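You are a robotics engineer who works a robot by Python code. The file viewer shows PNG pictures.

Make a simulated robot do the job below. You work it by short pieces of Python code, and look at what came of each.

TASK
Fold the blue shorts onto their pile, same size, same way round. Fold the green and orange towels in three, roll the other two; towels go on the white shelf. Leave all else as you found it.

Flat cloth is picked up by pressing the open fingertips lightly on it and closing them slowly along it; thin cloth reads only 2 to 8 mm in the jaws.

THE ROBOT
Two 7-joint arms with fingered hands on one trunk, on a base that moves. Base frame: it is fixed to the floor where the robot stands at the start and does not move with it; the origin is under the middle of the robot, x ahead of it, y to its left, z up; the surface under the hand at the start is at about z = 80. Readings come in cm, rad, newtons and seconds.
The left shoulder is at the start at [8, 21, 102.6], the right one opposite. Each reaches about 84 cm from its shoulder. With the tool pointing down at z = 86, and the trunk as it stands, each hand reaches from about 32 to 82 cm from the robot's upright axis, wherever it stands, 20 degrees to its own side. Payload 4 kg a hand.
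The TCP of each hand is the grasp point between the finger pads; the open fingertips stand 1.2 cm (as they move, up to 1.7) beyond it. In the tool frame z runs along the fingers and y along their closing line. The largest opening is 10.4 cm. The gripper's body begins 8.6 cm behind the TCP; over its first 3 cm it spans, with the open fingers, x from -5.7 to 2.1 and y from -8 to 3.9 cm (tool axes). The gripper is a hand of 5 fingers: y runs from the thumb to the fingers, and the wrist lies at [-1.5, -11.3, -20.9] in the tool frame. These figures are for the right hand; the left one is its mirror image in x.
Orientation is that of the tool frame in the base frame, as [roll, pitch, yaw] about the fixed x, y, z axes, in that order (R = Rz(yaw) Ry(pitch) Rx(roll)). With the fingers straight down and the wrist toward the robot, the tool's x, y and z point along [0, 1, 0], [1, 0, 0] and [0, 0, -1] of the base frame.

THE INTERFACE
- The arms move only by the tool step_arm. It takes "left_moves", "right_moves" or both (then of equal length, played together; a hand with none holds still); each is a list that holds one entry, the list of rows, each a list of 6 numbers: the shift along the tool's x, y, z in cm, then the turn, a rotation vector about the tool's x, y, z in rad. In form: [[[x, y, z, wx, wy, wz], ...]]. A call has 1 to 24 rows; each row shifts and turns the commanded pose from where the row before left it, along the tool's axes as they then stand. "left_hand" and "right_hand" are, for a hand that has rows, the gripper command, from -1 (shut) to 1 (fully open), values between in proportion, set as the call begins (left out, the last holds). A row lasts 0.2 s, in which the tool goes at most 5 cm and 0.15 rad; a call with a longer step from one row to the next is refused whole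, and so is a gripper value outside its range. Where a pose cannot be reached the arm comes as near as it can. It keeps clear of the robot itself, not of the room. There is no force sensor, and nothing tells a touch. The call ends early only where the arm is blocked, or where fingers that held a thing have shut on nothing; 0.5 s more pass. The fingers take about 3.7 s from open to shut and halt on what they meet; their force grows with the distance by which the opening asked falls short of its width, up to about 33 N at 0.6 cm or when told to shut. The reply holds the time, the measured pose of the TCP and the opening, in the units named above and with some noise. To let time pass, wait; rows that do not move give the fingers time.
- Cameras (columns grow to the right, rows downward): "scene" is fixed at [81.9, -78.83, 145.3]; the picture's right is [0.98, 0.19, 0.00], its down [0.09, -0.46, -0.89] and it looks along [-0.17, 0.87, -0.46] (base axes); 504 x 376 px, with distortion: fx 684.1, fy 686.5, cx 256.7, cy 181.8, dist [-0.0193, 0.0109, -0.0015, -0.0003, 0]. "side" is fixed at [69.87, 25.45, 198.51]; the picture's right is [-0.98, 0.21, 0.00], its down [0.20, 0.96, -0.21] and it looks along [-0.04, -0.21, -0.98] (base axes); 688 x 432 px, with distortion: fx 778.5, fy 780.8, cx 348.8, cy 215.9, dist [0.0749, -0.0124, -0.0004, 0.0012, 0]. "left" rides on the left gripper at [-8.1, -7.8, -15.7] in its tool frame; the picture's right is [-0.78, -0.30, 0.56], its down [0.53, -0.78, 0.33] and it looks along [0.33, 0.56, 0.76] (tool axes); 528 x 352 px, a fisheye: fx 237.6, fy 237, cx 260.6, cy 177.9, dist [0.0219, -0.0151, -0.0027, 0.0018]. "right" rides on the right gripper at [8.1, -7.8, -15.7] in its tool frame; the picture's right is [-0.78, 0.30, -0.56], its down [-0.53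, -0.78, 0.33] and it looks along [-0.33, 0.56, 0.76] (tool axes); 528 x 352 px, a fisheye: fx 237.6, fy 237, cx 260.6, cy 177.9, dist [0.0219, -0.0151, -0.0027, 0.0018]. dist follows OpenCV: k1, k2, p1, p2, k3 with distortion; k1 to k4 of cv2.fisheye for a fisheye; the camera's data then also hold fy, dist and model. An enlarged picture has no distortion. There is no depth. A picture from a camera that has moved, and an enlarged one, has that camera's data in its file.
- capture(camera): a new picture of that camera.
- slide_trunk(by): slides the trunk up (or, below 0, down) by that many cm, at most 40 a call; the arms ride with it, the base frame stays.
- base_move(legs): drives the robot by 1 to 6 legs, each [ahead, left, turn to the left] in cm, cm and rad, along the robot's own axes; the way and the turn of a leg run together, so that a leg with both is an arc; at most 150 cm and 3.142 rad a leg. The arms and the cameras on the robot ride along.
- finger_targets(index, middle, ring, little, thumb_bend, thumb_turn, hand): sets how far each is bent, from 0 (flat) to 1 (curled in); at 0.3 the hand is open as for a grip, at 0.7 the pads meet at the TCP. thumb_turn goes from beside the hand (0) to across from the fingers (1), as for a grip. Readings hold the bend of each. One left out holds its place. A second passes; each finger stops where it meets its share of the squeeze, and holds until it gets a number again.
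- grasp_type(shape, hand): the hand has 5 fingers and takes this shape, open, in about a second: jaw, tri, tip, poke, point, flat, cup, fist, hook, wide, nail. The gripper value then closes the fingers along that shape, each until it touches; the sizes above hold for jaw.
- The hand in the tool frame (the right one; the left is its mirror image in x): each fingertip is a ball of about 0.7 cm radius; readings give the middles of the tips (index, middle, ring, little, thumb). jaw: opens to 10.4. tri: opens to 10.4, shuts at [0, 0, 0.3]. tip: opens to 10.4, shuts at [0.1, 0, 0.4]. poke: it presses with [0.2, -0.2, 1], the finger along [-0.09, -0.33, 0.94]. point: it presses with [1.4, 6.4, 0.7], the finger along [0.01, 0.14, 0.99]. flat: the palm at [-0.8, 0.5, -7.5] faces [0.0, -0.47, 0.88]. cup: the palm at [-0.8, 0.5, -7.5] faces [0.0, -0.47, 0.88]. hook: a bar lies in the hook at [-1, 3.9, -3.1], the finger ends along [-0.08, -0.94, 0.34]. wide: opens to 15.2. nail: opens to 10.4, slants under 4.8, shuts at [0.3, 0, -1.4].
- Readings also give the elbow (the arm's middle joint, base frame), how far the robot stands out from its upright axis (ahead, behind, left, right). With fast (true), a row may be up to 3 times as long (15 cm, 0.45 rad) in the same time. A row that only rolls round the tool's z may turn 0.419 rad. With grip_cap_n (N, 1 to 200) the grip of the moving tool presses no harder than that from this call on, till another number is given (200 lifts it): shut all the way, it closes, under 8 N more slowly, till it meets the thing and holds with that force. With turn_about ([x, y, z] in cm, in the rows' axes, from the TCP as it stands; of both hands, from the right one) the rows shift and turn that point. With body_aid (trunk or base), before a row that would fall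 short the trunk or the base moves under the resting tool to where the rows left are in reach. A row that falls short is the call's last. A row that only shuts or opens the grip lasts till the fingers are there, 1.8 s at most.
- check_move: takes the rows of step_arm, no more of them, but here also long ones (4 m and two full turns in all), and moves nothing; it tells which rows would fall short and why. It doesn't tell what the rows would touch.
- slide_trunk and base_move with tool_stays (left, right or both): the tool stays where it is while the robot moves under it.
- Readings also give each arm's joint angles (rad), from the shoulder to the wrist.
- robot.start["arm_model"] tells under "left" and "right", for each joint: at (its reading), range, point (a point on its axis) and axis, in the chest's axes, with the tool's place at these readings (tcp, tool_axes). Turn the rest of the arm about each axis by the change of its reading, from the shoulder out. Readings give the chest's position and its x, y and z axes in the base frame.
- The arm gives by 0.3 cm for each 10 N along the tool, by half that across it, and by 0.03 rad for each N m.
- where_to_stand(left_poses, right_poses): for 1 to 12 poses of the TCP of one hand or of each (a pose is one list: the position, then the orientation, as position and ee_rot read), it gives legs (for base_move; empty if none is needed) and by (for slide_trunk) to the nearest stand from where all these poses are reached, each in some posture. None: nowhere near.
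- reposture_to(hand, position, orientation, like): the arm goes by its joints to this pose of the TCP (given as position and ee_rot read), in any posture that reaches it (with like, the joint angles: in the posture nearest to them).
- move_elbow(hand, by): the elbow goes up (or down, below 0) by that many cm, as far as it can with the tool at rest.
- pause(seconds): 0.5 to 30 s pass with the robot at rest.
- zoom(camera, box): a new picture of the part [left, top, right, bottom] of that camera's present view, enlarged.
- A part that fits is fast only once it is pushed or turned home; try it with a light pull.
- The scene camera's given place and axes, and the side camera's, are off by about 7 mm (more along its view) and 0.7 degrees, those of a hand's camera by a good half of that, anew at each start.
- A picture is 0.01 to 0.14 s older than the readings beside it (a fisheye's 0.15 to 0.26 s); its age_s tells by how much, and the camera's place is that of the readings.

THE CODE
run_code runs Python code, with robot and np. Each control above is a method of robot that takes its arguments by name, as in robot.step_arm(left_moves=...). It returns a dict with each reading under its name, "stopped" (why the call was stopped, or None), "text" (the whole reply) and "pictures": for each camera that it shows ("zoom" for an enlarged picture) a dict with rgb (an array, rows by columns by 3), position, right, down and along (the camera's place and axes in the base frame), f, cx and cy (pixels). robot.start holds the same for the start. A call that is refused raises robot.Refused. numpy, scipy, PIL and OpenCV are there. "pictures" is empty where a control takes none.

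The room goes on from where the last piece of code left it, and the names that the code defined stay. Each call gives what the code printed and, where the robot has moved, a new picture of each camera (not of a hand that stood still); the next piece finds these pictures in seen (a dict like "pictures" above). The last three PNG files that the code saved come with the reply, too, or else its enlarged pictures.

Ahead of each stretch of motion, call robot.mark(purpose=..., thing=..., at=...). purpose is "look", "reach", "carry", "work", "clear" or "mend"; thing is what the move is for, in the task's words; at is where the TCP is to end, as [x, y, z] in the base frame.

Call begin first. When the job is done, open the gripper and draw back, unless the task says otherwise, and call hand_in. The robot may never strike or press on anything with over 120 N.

Request:
begin()

```text
The code runs in /workdir/runs/start0.
clock: 0.0
left_position: [46.0, 30.81, 100.28]
left_ee_rot: [-3.14, -0.003, 1.572]
left_opening: 10.36
left_shape: jaw
left_bend: [0.3, 0.3, 0.3, 0.3, 0.3, 0.97]
left_fingertips: [[-0.54, 5.77, 0.29], [1.08, 5.83, 0.39], [2.75, 6.01, 0.05], [4.39, 5.71, -1.87], [0.03, -5.95, 0.14]]
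left_joint angles: [1.204, 1.658, -0.883, 1.798, 1.442, -1.688, 0.56]
left_elbow: [17.3, 49.6, 103.9]
right_position: [54.83, -9.6, 100.32]
right_ee_rot: [-3.142, 0.004, 1.571]
right_opening: 10.36
right_shape: jaw
right_bend: [0.3, 0.3, 0.3, 0.3, 0.3, 0.97]
right_fingertips: [[0.59, 5.79, 0.27], [-1.14, 5.88, 0.35], [-2.79, 5.92, -0.01], [-4.33, 5.7, -1.91], [0.06, -5.92, 0.19]]
right_joint angles: [-0.89, 1.585, 0.857, 1.504, -1.178, -1.717, -0.45]
right_elbow: [25.7, 3.3, 101.7]
trunk travel left (down, up): [-40.1, 43.9]
robot x, y, heading: [0.04, -0.14, 0.003]
stands out: [62.0, 27.0, 57.0, 30.0]
chest position: [0.26, 0.17, 102.56]
chest axes: [[1.0, 0.0, -0.0025], [0.0, 1.0, -0.0015], [0.0025, 0.0015, 1.0]]
at 0 s; pictures: scene, right, left, side
```

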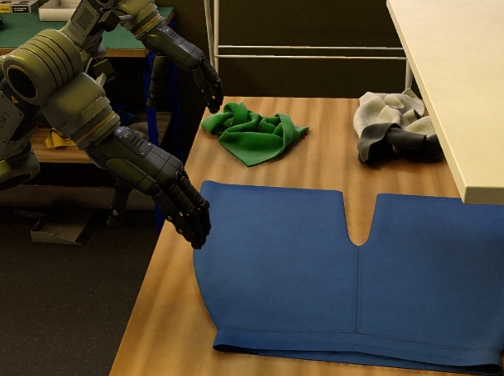

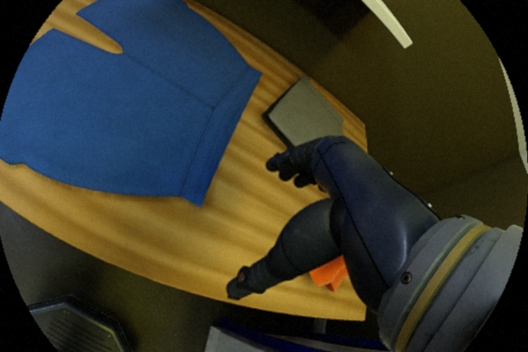

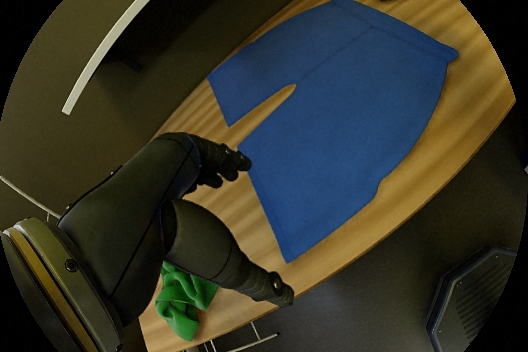

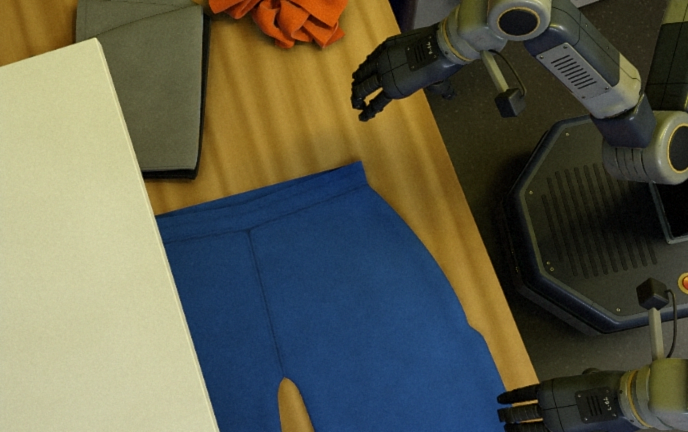

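```python
import numpy as np, cv2, json
from PIL import Image
print(robot.start.keys())
for k,v in robot.start['pictures'].items():
    print(k,{a:(b if a!='rgb' else b.shape) for a,b in v.items()})
print(robot.start['arm_model'])
print(robot.start['text'])
def up(img,name,s=2):
    Image.fromarray(cv2.resize(img,None,fx=s,fy=s,interpolation=cv2.INTER_CUBIC)).save(name)
P=robot.start['pictures']
up(P['scene']['rgb'],'a.png',2.5);up(P['side']['rgb'],'b.png',2);up(P['right']['rgb'],'c.png',2.5)
```

```text
dict_keys(['stopped', 'text', 'clock', 'left_position', 'left_ee_rot', 'left_opening', 'left_shape', 'left_bend', 'left_fingertips', 'left_joint angles', 'left_elbow', 'right_position', 'right_ee_rot', 'right_opening', 'right_shape', 'right_bend', 'right_fingertips', 'right_joint angles', 'right_elbow', 'trunk travel left (down, up)', 'robot x, y, heading', 'stands out', 'chest position', 'chest axes', 'pictures', 'arm_model'])
scene {'position': array([ 81.9 , -78.83, 145.3 ]), 'right': array([0.9814, 0.192 , 0.    ]), 'down': array([ 0.0891, -0.4556, -0.8857]), 'along': array([-0.1701,  0.8693, -0.4642]), 'f': 684.1, 'cx': 256.7, 'cy': 181.8, 'fy': 686.5, 'dist': array([-0.0193,  0.0109, -0.0015, -0.0003,  0.    ]), 'model': 'radial', 'age_s': 0.049, 'rgb': (376, 504, 3)}
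right {'position': array([ 47.05,  -1.44, 116.01]), 'right': array([ 0.2977, -0.774 ,  0.5587]), 'down': array([-0.7774, -0.5363, -0.3288]), 'along': array([ 0.5542, -0.3364, -0.7614]), 'f': 237.6, 'cx': 260.6, 'cy': 177.9, 'fy': 237.0, 'dist': array([ 0.0219, -0.0151, -0.0027,  0.0018]), 'model': 'fisheye', 'age_s': 0.237, 'rgb': (352, 528, 3)}
left {'position': array([ 38.18,  22.57, 115.97]), 'right': array([-0.2962, -0.7749, -0.5585]), 'down': array([-0.7795,  0.534 , -0.3274]), 'along': array([ 0.552 ,  0.3383, -0.7621]), 'f': 237.6, 'cx': 260.6, 'cy': 177.9, 'fy': 237.0, 'dist': array([ 0.0219, -0.0151, -0.0027,  0.0018]), 'model': 'fisheye', 'age_s': 0.22, 'rgb': (352, 528, 3)}
side {'position': array([ 69.87,  25.45, 198.51]), 'right': array([-0.9786,  0.2059,  0.    ]), 'down': array([ 0.2013,  0.9564, -0.2117]), 'along': array([-0.0436, -0.2072, -0.9773]), 'f': 778.5, 'cx': 348.8, 'cy': 215.9, 'fy': 780.8, 'dist': array([ 0.0749, -0.0124, -0.0004,  0.0012,  0.    ]), 'model': 'radial', 'age_s': 0.039, 'rgb': (432, 688, 3)}
{'left': {'at': [1.20428, 1.65859, -0.88296, 1.79717, 1.44199, -1.68756, 0.55938], 'range': [[-1.8675, 1.8675], [-1.15192, 2.16421], [-2.56563, 2.56563], [0.03491, 2.56563], [-2.86234, 2.86234], [-2.00713, 2.00713], [-3.00197, 3.00197]], 'point': [[7.73, 20.83, 7.06], [7.75, 20.84, 0.06], [10.96, 29.21, 0.87], [17.05, 49.4, 1.49], [21.82, 42.64, 6.77], [34.1, 31.83, 18.95], [38.32, 31.88, 13.37]], 'axis': [[-0.0025, -0.0015, 1.0], [0.9336, -0.3584, 0.0018], [-0.3568, -0.9298, -0.09], [0.6189, -0.1631, -0.7684], [-0.6018, 0.5302, -0.5973], [-0.4211, -0.8461, -0.3267], [-0.6038, -0.0072, 0.7971]], 'slides': [False, False, False, False, False, False, False], 'tcp': [45.5, 30.51, -1.95], 'tool_axes': [[-0.0023, 1.0, 0.0074], [1.0, 0.0022, 0.0025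], [0.0025, 0.0074, -1.0]]}, 'right': {'at': [-0.89029, 1.58406, 0.85626, 1.50465, -1.17792, -1.71775, -0.45029], 'range': [[-1.8675, 1.8675], [-1.15192, 2.16421], [-2.56563, 2.56563], [0.03491, 2.56563], [-2.86234, 2.86234], [-2.00713, 2.00713], [-3.00197, 3.00197]], 'point': [[7.73, -21.17, 7.0], [7.75, -21.16, 0.0], [13.41, -14.16, 0.14], [25.46, 3.12, -0.83], [30.23, -2.62, 5.51], [42.89, -11.41, 18.89], [47.13, -11.41, 13.31]], 'axis': [[0.0025, 0.0015, -1.0], [0.7773, -0.6292, 0.001], [0.6291, 0.7772, 0.016], [0.5175, -0.4033, -0.7547], [0.6204, -0.4305, 0.6555], [-0.3463, -0.9003, -0.2635], [0.6052, 0.0002, -0.7961]], 'slides': [False, False, False, False, False, False, False], 'tcp': [54.33, -9.9, -1.99], 'tool_axes': [[-0.0002, 1.0, 0.0001], [1.0, 0.0002, 0.0042], [0.0042, 0.0001, -1.0]]}}
clock: 0.0
left_position: [46.0, 30.81, 100.28]
left_ee_rot: [-3.14, -0.003, 1.572]
left_opening: 10.36
left_shape: jaw
left_bend: [0.3, 0.3, 0.3, 0.3, 0.3, 0.97]
left_fingertips: [[-0.54, 5.77, 0.29], [1.08, 5.83, 0.39], [2.75, 6.01, 0.05], [4.39, 5.71, -1.87], [0.03, -5.95, 0.14]]
left_joint angles: [1.204, 1.658, -0.883, 1.798, 1.442, -1.688, 0.56]
left_elbow: [17.3, 49.6, 103.9]
right_position: [54.83, -9.6, 100.32]
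right_ee_rot: [-3.142, 0.004, 1.571]
right_opening: 10.36
right_shape: jaw
right_bend: [0.3, 0.3, 0.3, 0.3, 0.3, 0.97]
right_fingertips: [[0.59, 5.79, 0.27], [-1.14, 5.88, 0.35], [-2.79, 5.92, -0.01], [-4.33, 5.7, -1.91], [0.06, -5.92, 0.19]]
right_joint angles: [-0.89, 1.585, 0.857, 1.504, -1.178, -1.717, -0.45]
right_elbow: [25.7, 3.3, 101.7]
trunk travel left (down, up): [-40.1, 43.9]
robot x, y, heading: [0.04, -0.14, 0.003]
stands out: [62.0, 27.0, 57.0, 30.0]
chest position: [0.26, 0.17, 102.56]
chest axes: [[1.0, 0.0, -0.0025], [0.0, 1.0, -0.0015], [0.0025, 0.0015, 1.0]]
at 0 s; pictures: a.png, b.png, c.png
```

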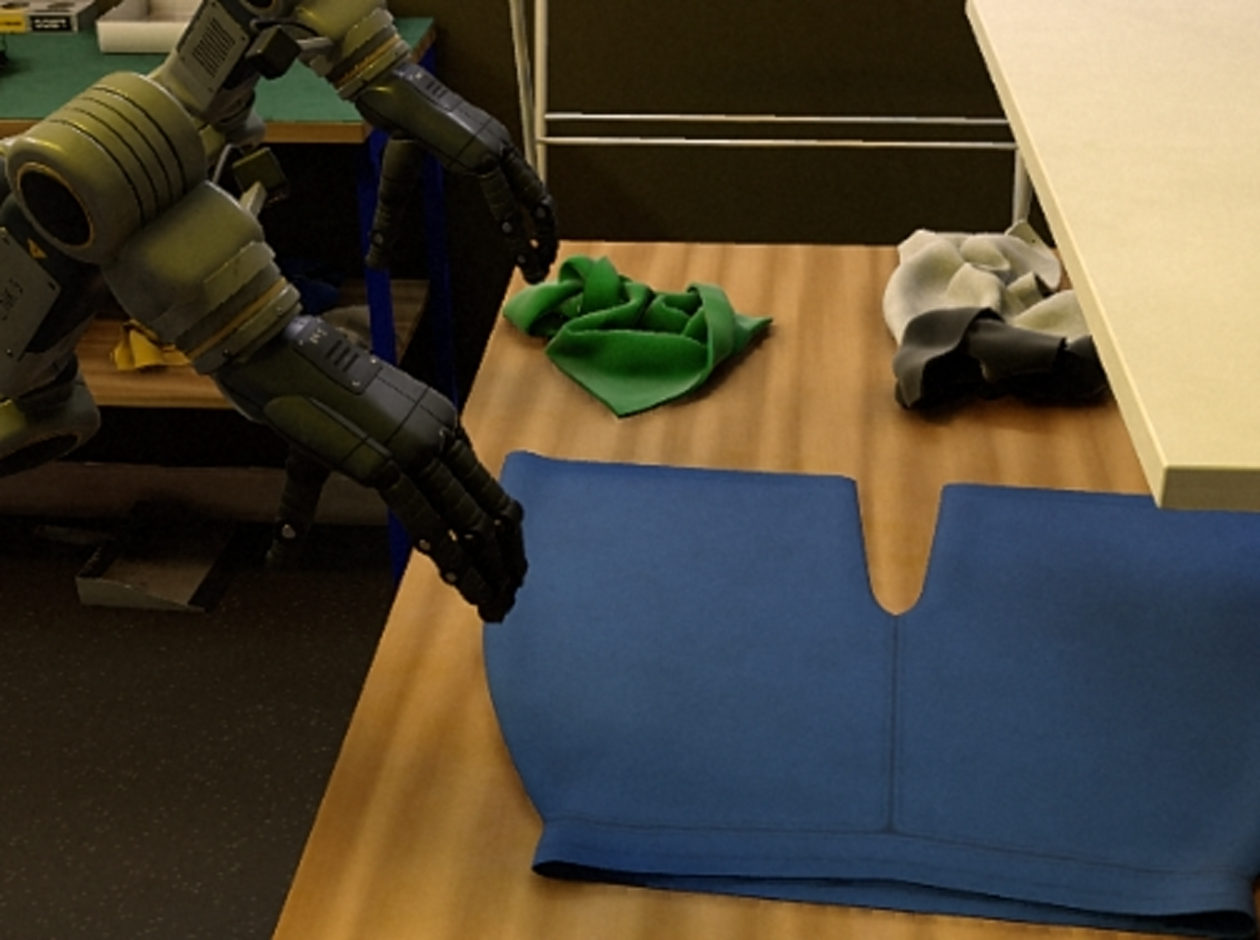

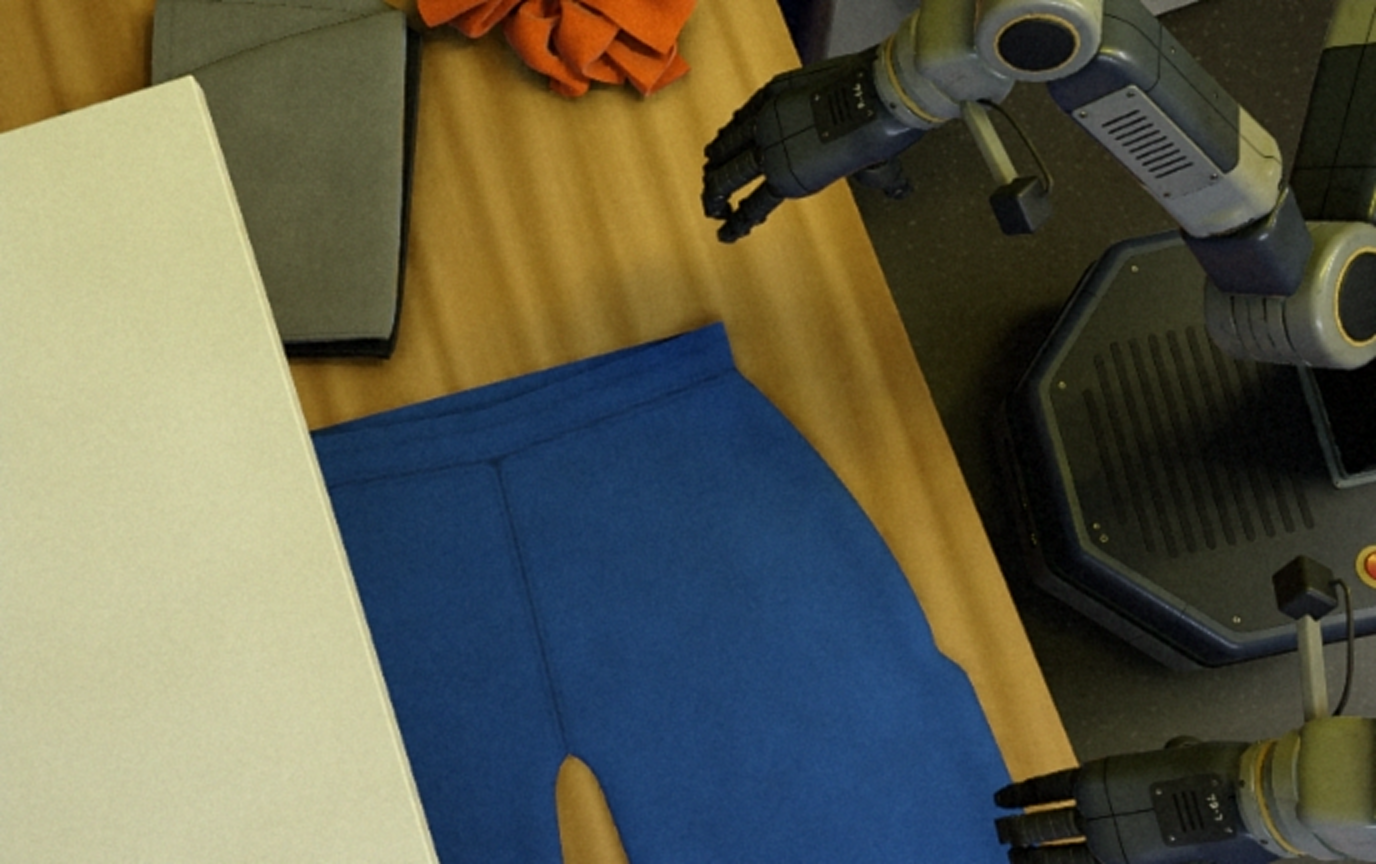

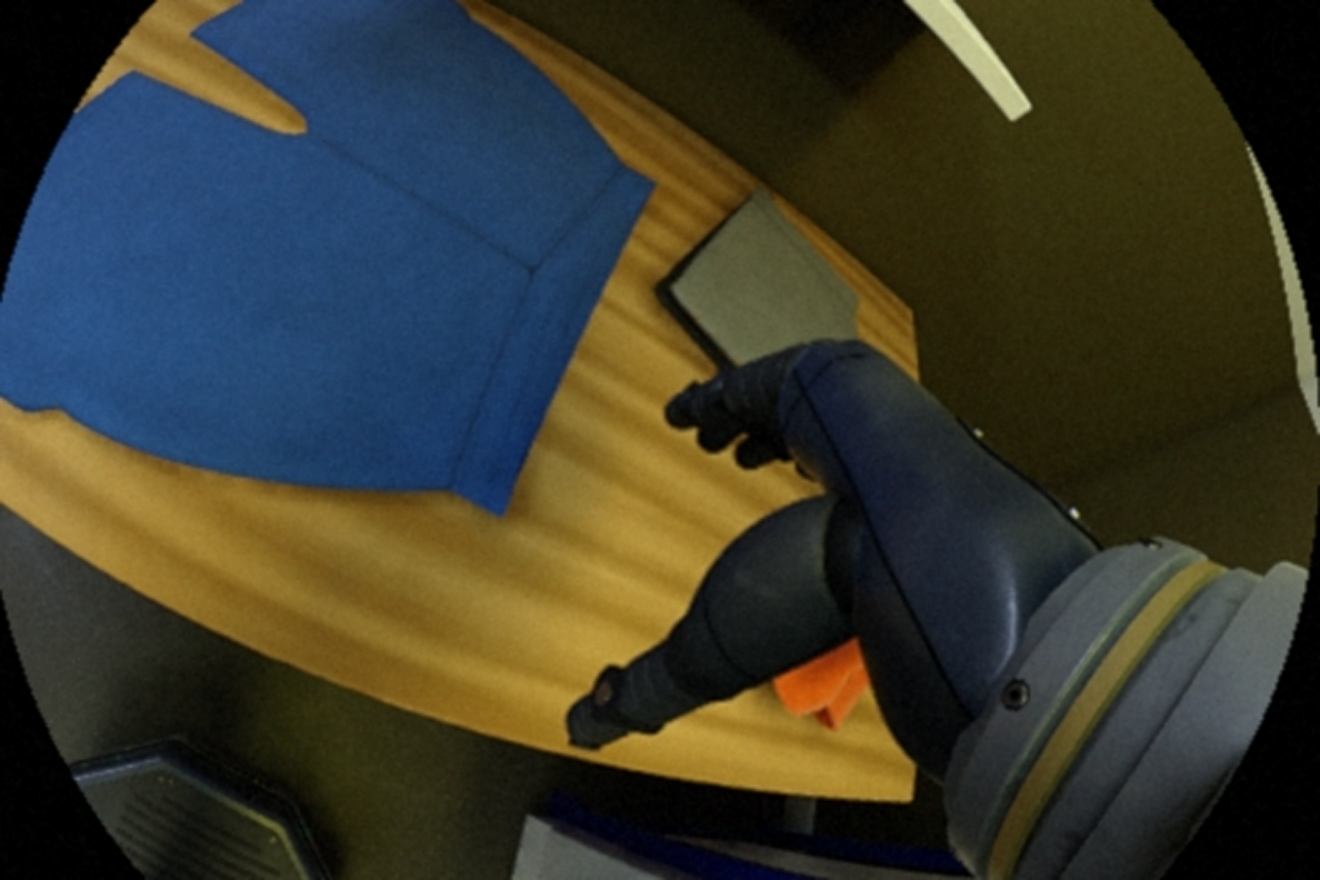

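```python
from scipy.spatial.transform import Rotation as Rot
def camR(c): return np.array([c['right'],c['down'],c['along']],float)
def proj(c,X):
    X=np.asarray(X,float); sh=X.shape[:-1]
    p=(X.reshape(-1,3)-c['position'])@camR(c).T
    m=c.get('model'); fy=c.get('fy',c['f']); d=c.get('dist')
    if m=='fisheye':
        r=np.hypot(p[:,0],p[:,1]); th=np.arctan2(r,p[:,2])
        td=th*(1+d[0]*th**2+d[1]*th**4+d[2]*th**6+d[3]*th**8)
        x=p[:,0]/np.maximum(r,1e-9)*td; y=p[:,1]/np.maximum(r,1e-9)*td
        bad=th>1.35
    else:
        x=p[:,0]/p[:,2]; y=p[:,1]/p[:,2]; bad=(p[:,2]<=0)|(np.hypot(x,y)>1.2)
        if d is not None and m=='radial':
            r2=x*x+y*y; k=1+d[0]*r2+d[1]*r2**2+d[4]*r2**3
            x,y=x*k+2*d[2]*x*y+d[3]*(r2+2*x*x), y*k+d[2]*(r2+2*y*y)+2*d[3]*x*y
    uv=np.stack([c['f']*x+c['cx'],fy*y+c['cy']],-1); uv[bad]=-1000
    return uv.reshape(sh+(2,))
def ray(c,uv):
    uv=np.asarray(uv,float).reshape(-1,1,2)
    K=np.array([[c['f'],0,c['cx']],[0,c.get('fy',c['f']),c['cy']],[0,0,1]])
    m=c.get('model')
    if m=='fisheye':
        d=c['dist']; x=(uv[:,0,0]-c['cx'])/c['f']; y=(uv[:,0,1]-c['cy'])/c['fy']; td=np.hypot(x,y); th=td.copy()
        for _ in range(30): th=td/(1+d[0]*th**2+d[1]*th**4+d[2]*th**6+d[3]*th**8)
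        v=np.stack([x/np.maximum(td,1e-9)*np.sin(th),y/np.maximum(td,1e-9)*np.sin(th),np.cos(th)],-1)
    else:
        n=cv2.undistortPoints(uv,K,np.array(c['dist'],float) if m=='radial' else None).reshape(-1,2)
        v=np.c_[n,np.ones(len(n))]
    v=v@camR(c); return v/np.linalg.norm(v,axis=1,keepdims=True)
def hit(c,uv,z=80.):
    v=ray(c,uv); t=(z-c['position'][2])/v[:,2]; return (c['position']+v*t[:,None]).squeeze()
def tri(obs):
    A=np.zeros((3,3));b=np.zeros(3);L=[]
    for c,uv in obs:
        v=ray(c,uv)[0]; M=np.eye(3)-np.outer(v,v); A+=M; b+=M@c['position']; L.append((M,c['position']))
    X=np.linalg.solve(A,b); return X,[round(float(np.linalg.norm(M@(X-p))),2) for M,p in L]
def ortho(c,z=80.,xr=(25,125),yr=(-80,100),s=7,grid=10,gain=1.0):
    # picture: up = +x, left = +y
    ys=np.arange(yr[1],yr[0],-1/s); xs=np.arange(xr[1],xr[0],-1/s)
    Y,X=np.meshgrid(ys,xs); uv=proj(c,np.stack([X,Y,np.full_like(X,z)],-1)).astype(np.float32)
    im=cv2.remap(c['rgb'],uv[...,0],uv[...,1],cv2.INTER_CUBIC)
    if gain!=1: im=(255*(im/255.)**(1/gain)).astype(np.uint8)
    im=np.ascontiguousarray(im)
    if grid:
        ov=im.copy()
        for x in range(int(np.ceil(xr[0]/grid)*grid),int(xr[1])+1,grid):
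            r=int(round((xr[1]-x)*s)); cv2.line(ov,(0,r),(im.shape[1],r),(255,255,255),1); cv2.putText(im,str(x),(2,r-2),0,0.45,(255,255,0),1);cv2.putText(ov,str(x),(2,r-2),0,0.45,(255,255,0),1)
        for y in range(int(np.ceil(yr[0]/grid)*grid),int(yr[1])+1,grid):
            q=int(round((yr[1]-y)*s)); cv2.line(ov,(q,0),(q,im.shape[0]),(255,255,255),1); cv2.putText(im,str(y),(q+2,12),0,0.45,(255,255,0),1);cv2.putText(ov,str(y),(q+2,12),0,0.45,(255,255,0),1)
        im=cv2.addWeighted(im,0.75,ov,0.25,0)
    return im
def sv(im,n): Image.fromarray(im).save(n)
P0=P
sv(np.vstack([ortho(P['scene']),ortho(P['side'])]),'a.png')
sv(np.vstack([ortho(P['left']),ortho(P['right'])]),'b.png')
```

```text
at 0 s; pictures: a.png, b.png
```

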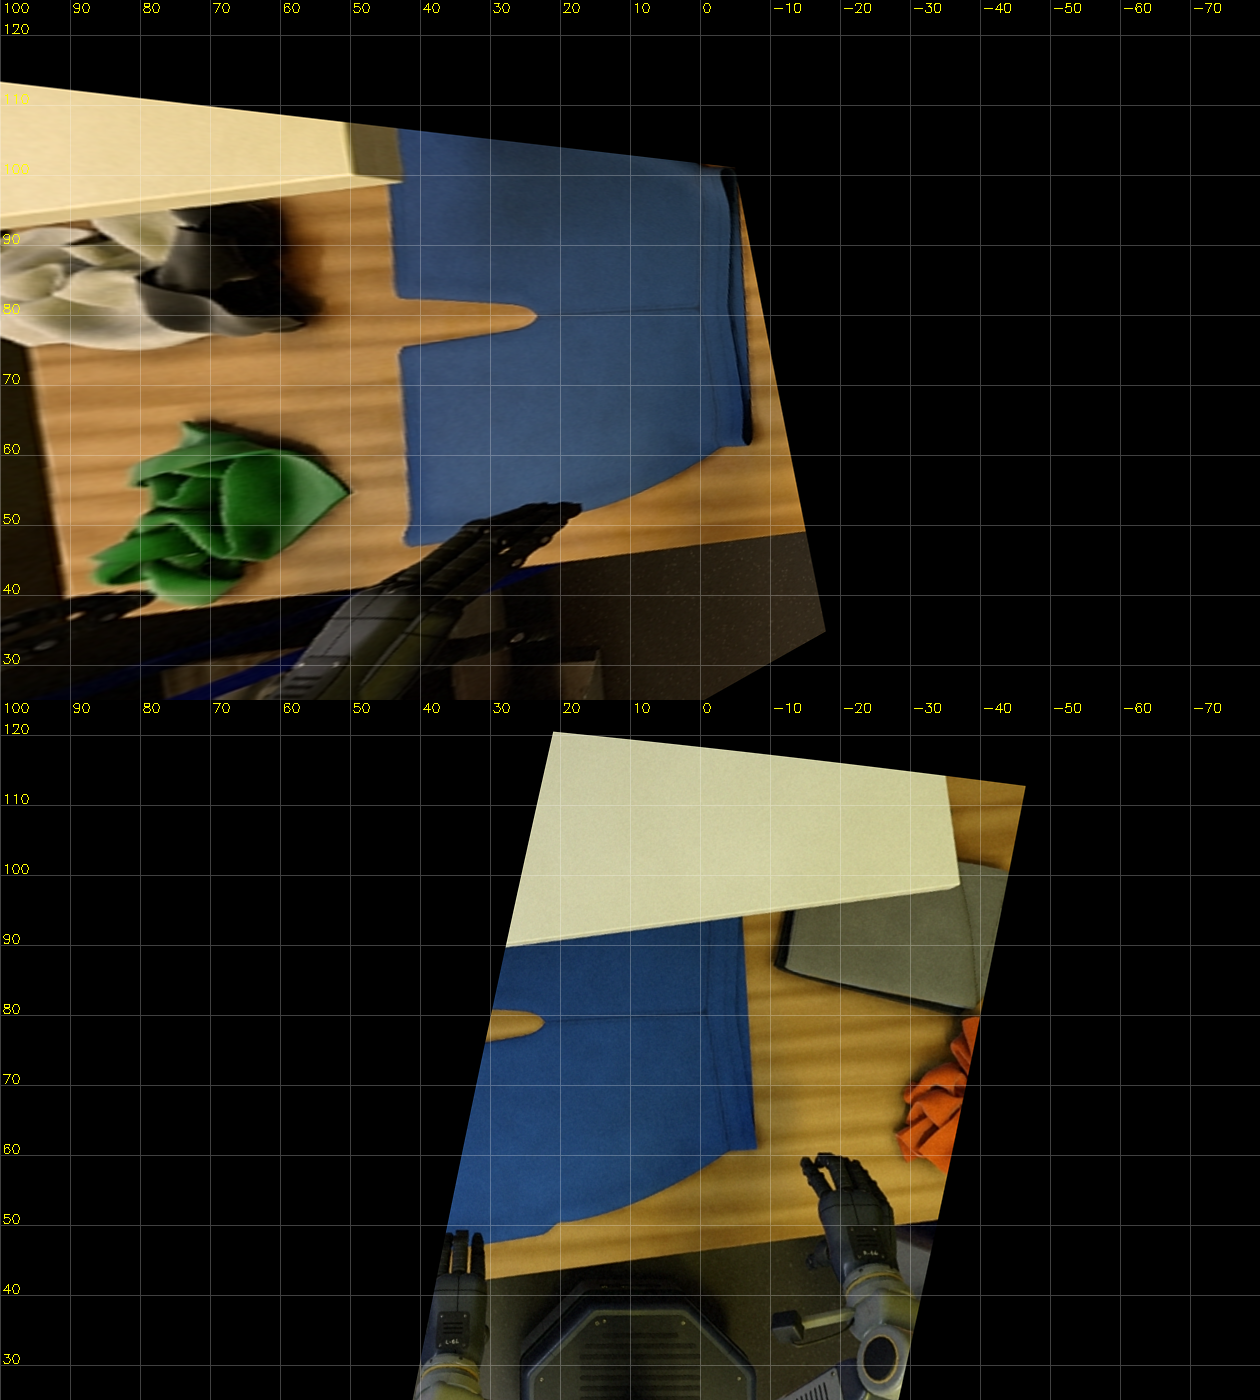

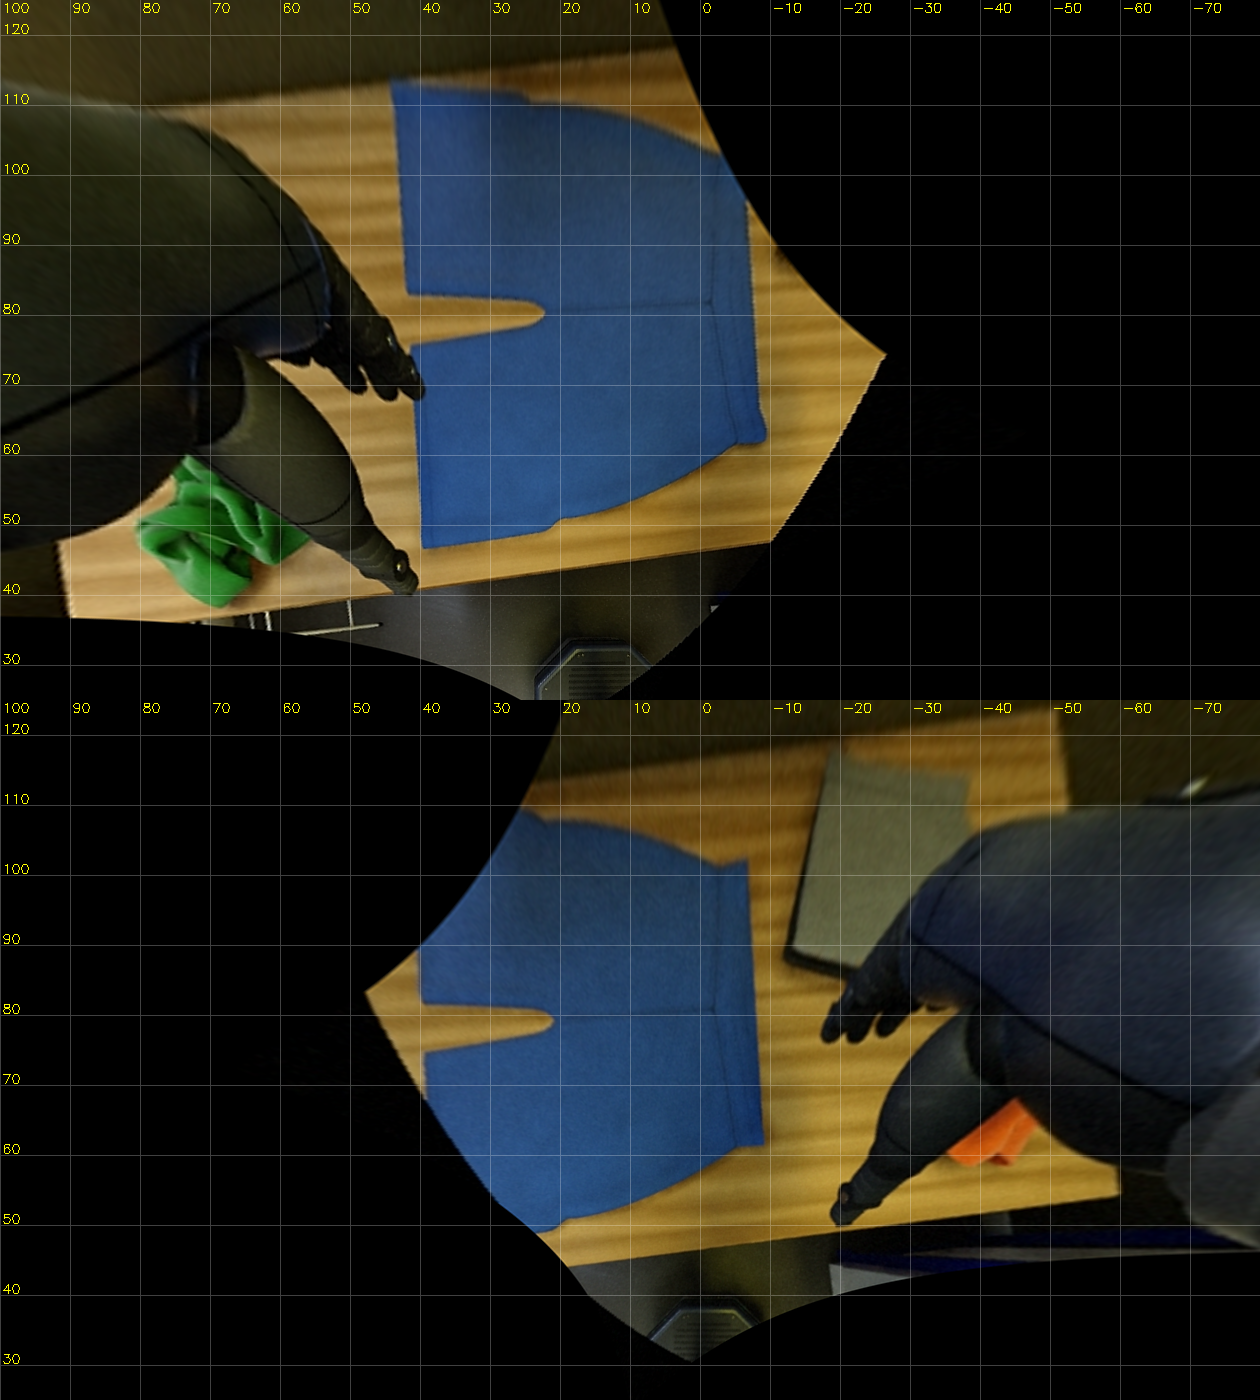

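```python
print('shelf corner',tri([(P['scene'],(1168/2.5,466/2.5)),(P['side'],(192/2,76/2)),(P['right'],(1030/2.5,108/2.5))]))
print('shelf corner',tri([(P['scene'],(1168/2.5,466/2.5)),(P['side'],(192/2,76/2))]))
print('crotch',tri([(P['scene'],(897/2.5,614/2.5)),(P['side'],(570/2,755/2)),(P['right'],(307/2.5,128/2.5)),(P['left'],(295,84))]))
z1=robot.zoom(camera='side',box=[50,0,250,200])['pictures']['zoom']
z2=robot.zoom(camera='scene',box=[330,70,470,180])['pictures']['zoom']
z3=robot.zoom(camera='right',box=[240,50,380,170])['pictures']['zoom']
print({a:(b if a!='rgb' else b.shape) for a,b in z1.items()})
```

```text
shelf corner (array([ 90.2832563 , -19.11579698, 114.72306484]), [0.3, 0.44, 0.49])
shelf corner (array([ 90.39027272, -18.66494136, 114.68456513]), [0.17, 0.17])
crotch (array([79.64085632, 21.99574471, 80.3784767 ]), [0.63, 0.83, 1.04, 0.39])
{'position': array([ 69.87,  25.45, 198.51]), 'right': array([-0.9786,  0.2059,  0.    ]), 'down': array([ 0.2013,  0.9564, -0.2117]), 'along': array([-0.0436, -0.2072, -0.9773]), 'f': 1701.5, 'cx': 753.0, 'cy': 467.2, 'age_s': 0.039, 'rgb': (433, 688, 3)}
at 0 s; pictures: 002_zoom.png, 003_zoom.png, 004_zoom.png
```

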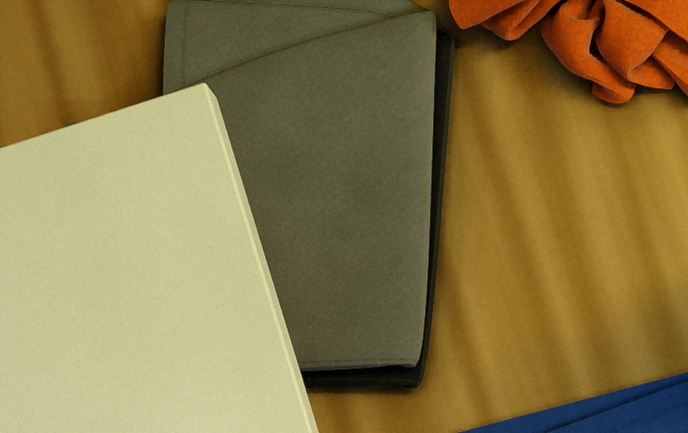

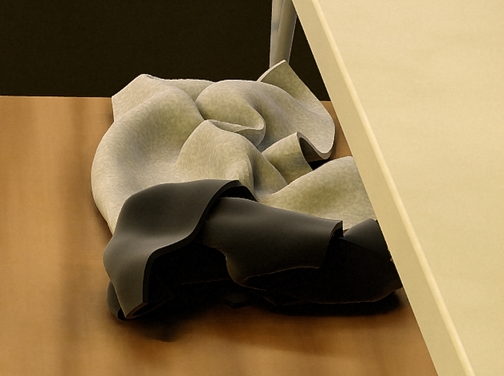

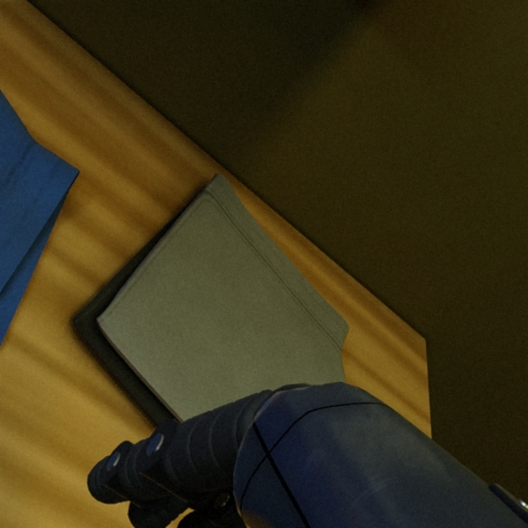

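```python
z4=robot.zoom(camera='right',box=[255,65,355,160])['pictures']['zoom']
z5=robot.zoom(camera='side',box=[60,0,220,90])['pictures']['zoom']
a=ortho(z1,z=83,xr=(70,125),yr=(-52,-2),s=13,grid=5,gain=1.5)
b=ortho(z4,z=83,xr=(70,125),yr=(-52,-2),s=13,grid=5,gain=1.5)
sv(np.hstack([a,b]),'a.png')
def gam(im,g): return (255*(im/255.)**(1/g)).astype(np.uint8)
up(gam(z4['rgb'],1.6),'b.png',2); up(gam(z5['rgb'],1.6),'c.png',2)
```

```text
at 0 s; pictures: a.png, b.png, c.png
```

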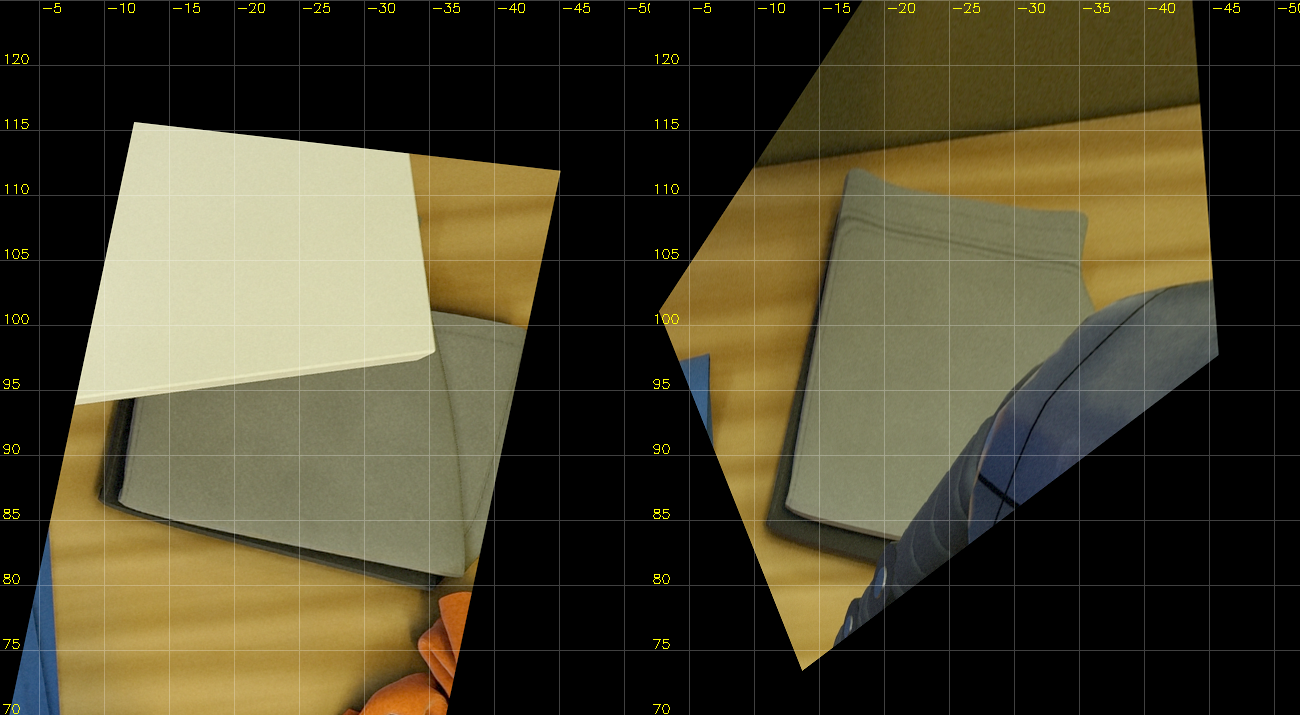

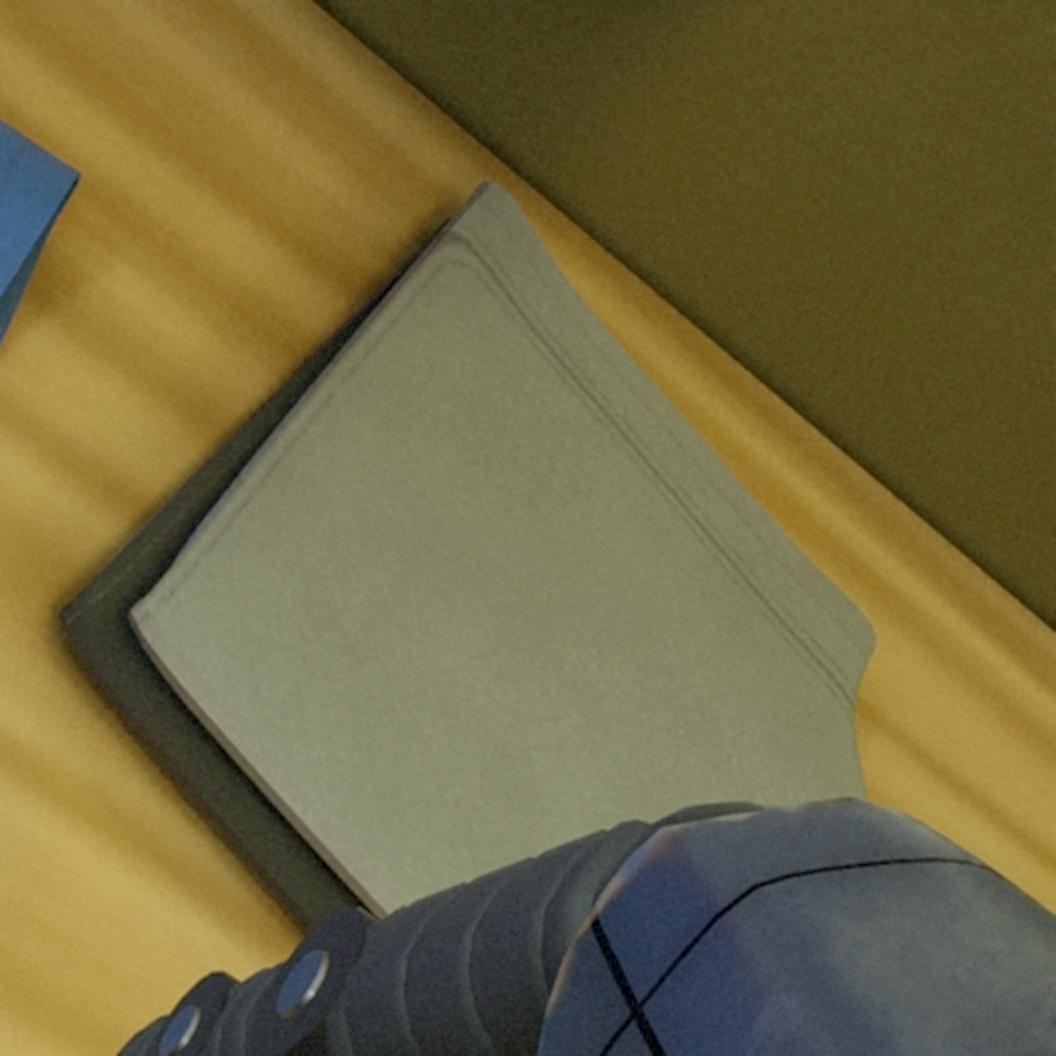

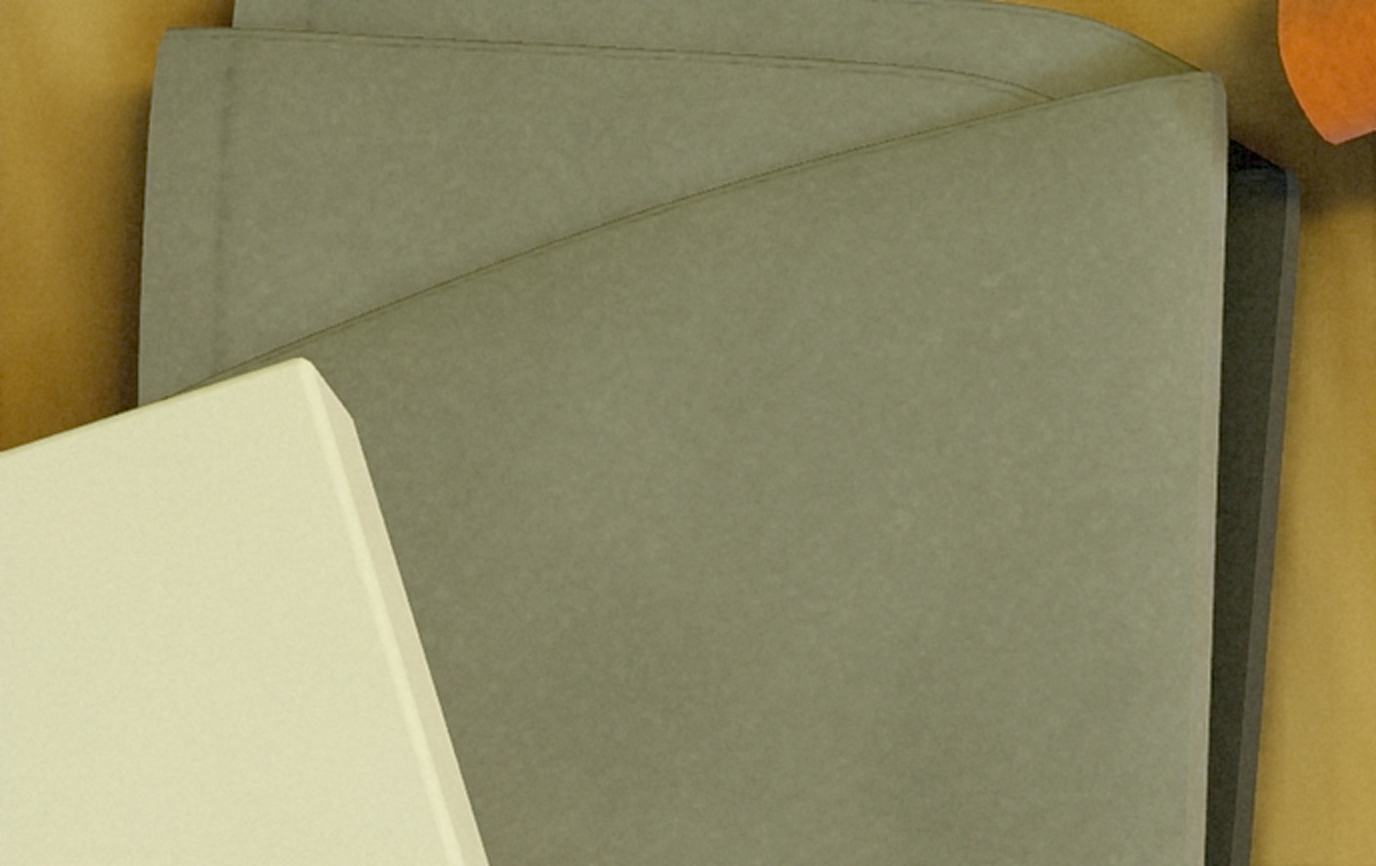

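```python
import time
print('shelf left end',hit(P['left'],[(63,109),(69,114)],114.7),hit(P['left'],[(63,109),(69,114)],112.7))
print('shelf edge scene',hit(P['scene'],[(1168/2.5,466/2.5),(972/2.5,0)],114.7))
print('shelf edge side',hit(P['side'],[(96,38),(0,66),(214,431)],114.7))
z6=robot.zoom(camera='right',box=[170,270,400,352])['pictures']['zoom']
z7=robot.zoom(camera='left',box=[0,0,200,200])['pictures']['zoom']
z8=robot.zoom(camera='left',box=[120,230,340,352])['pictures']['zoom']
z9=robot.zoom(camera='side',box=[380,0,688,200])['pictures']['zoom']
sv(np.hstack([gam(z6['rgb'],1.8),gam(z8['rgb'],1.8)]),'a.png'); sv(gam(z7['rgb'],1.8),'b.png'); sv(gam(z9['rgb'],1.8),'c.png')
print('pile corner near-left grey',tri([(z1,(418,364)),(z4,(130/2,610/2))]))
print('pile corner near-left dark',tri([(z1,(420,387)),(z4,(62/2,615/2))]))
```

```text
shelf left end [[773.13844262 639.60171616 114.7       ]
 [ 67.50691094  47.50689919 114.7       ]] [[1930.55331289 1611.30520618  112.7       ]
 [ 113.69102267   86.77760659  112.7       ]]
shelf edge scene [[ 90.56108862 -18.61710295 114.7       ]
 [ 81.37605715  58.12962152 114.7       ]]
shelf edge side [[ 90.21299817 -18.63256624 114.7       ]
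 [101.19351433 -17.35961998 114.7       ]
 [ 84.43101853  26.99150944 114.7       ]]
pile corner near-left grey (array([ 86.30299938, -11.83240123,  82.82786376]), [0.58, 0.58])
pile corner near-left dark (array([ 86.72219476, -10.8194431 ,  81.02096718]), [0.7, 0.7])
at 0 s; pictures: a.png, b.png, c.png
```

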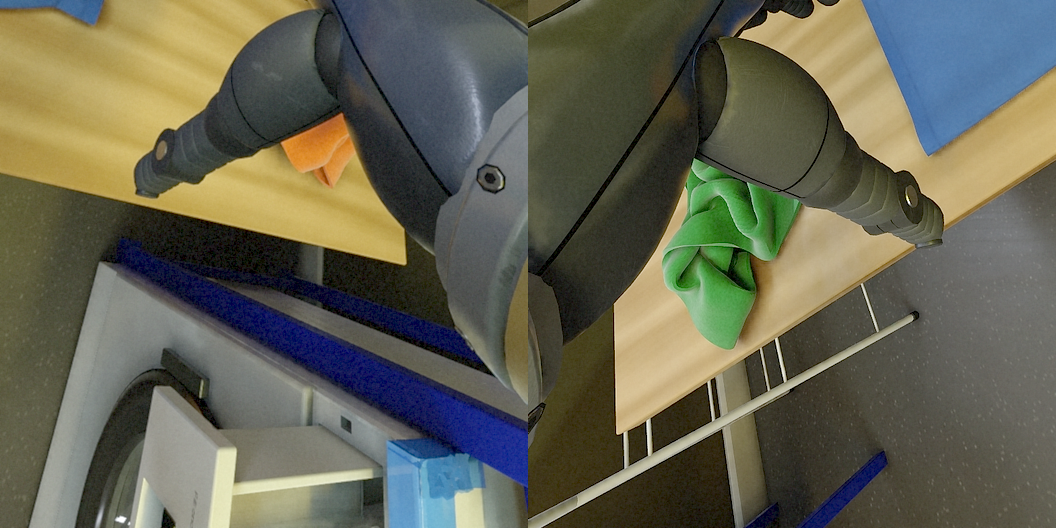

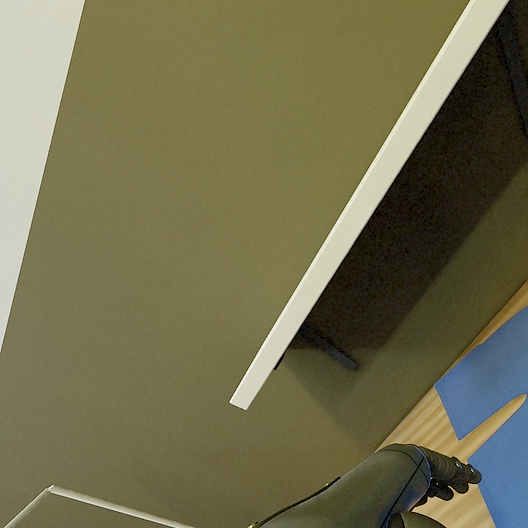

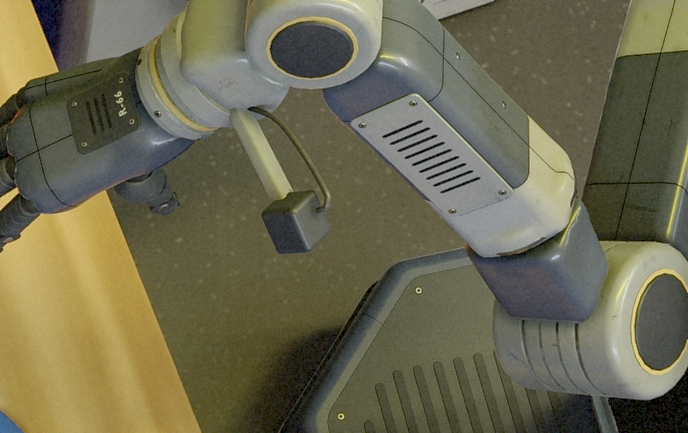

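```python
np.set_printoptions(precision=1,suppress=True,linewidth=160)
print('WM floor edge',hit(z6,[(100,262),(25,525)],0))
print('blue leg floor',hit(z6,[(122,240)],0))
for z in (70,75,80,85): print(z,'drawer',hit(z6,[(157,387),(235,449),(228,525),(385,447),(385,470)],z))
print('table leg',hit(z6,[(310,248),(310,285)],40),hit(z6,[(310,248),(310,285)],20))
print('rack foot',hit(z8,[(915-528,316)],0), 'blue leg', hit(z8,[(882-528,455)],0))
# shelf left end: intersect ray with shelf front plane
p0=np.array([90.3,-18.7]); v=np.array([-0.117,0.993]); u=np.array([0.993,0.117])
for px in [(231,402),(246,409)]:
    r=ray(z7,px)[0]; t=((p0-z7['position'][:2])@u)/(r[:2]@u); print('shelf end',z7['position']+t*r)
for px in [(357,367),(300,330),(527,138)]:
    r=ray(z7,px)[0]; t=((p0-z7['position'][:2])@u+29)/(r[:2]@u); print('bracket at wall',z7['position']+t*r)
z10=robot.zoom(camera='right',box=[0,200,300,352])['pictures']['zoom']
z11=robot.zoom(camera='right',box=[380,0,528,250])['pictures']['zoom']
sv(np.hstack([gam(z10['rgb'],1.8),gam(z11['rgb'],1.8)]),'a.png')
import inspect
print([m for m in dir(robot) if not m.startswith('_')])
```

```text
WM floor edge [[ 38.5 -56.6  -0. ]
 [ -5.2 -61.    0. ]]
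blue leg floor [ 44.5 -60.6   0. ]
70 drawer [[ 35.7 -34.1  70. ]
 [ 32.4 -45.7  70. ]
 [ 27.2 -46.5  70. ]
 [ 34.9 -71.6  70. ]
 [ 32.9 -71.7  70. ]]
75 drawer [[ 36.9 -30.5  75. ]
 [ 34.  -40.9  75. ]
 [ 29.4 -41.6  75. ]
 [ 36.3 -64.   75. ]
 [ 34.4 -64.1  75. ]]
80 drawer [[ 38.1 -27.   80. ]
 [ 35.6 -36.1  80. ]
 [ 31.5 -36.7  80. ]
 [ 37.6 -56.3  80. ]
 [ 36.  -56.4  80. ]]
85 drawer [[ 39.4 -23.4  85. ]
 [ 37.2 -31.3  85. ]
 [ 33.7 -31.8  85. ]
 [ 38.9 -48.7  85. ]
 [ 37.5 -48.8  85. ]]
table leg [[ 56.5 -87.3  40. ]
 [ 49.7 -88.7  40. ]] [[  59.  -109.9   20. ]
 [  50.4 -111.6   20. ]]
rack foot [30.3 97.1  0. ] blue leg [  6.1 117.7  -0. ]
shelf end [ 81.1  59.1 115.9]
shelf end [ 81.1  59.2 114.1]
bracket at wall [110.9  54.5  99.4]
bracket at wall [110.8  55.4 112.3]
bracket at wall [118.   -6.   99.7]
['Refused', 'start']
at 0 s; pictures: a.png
```

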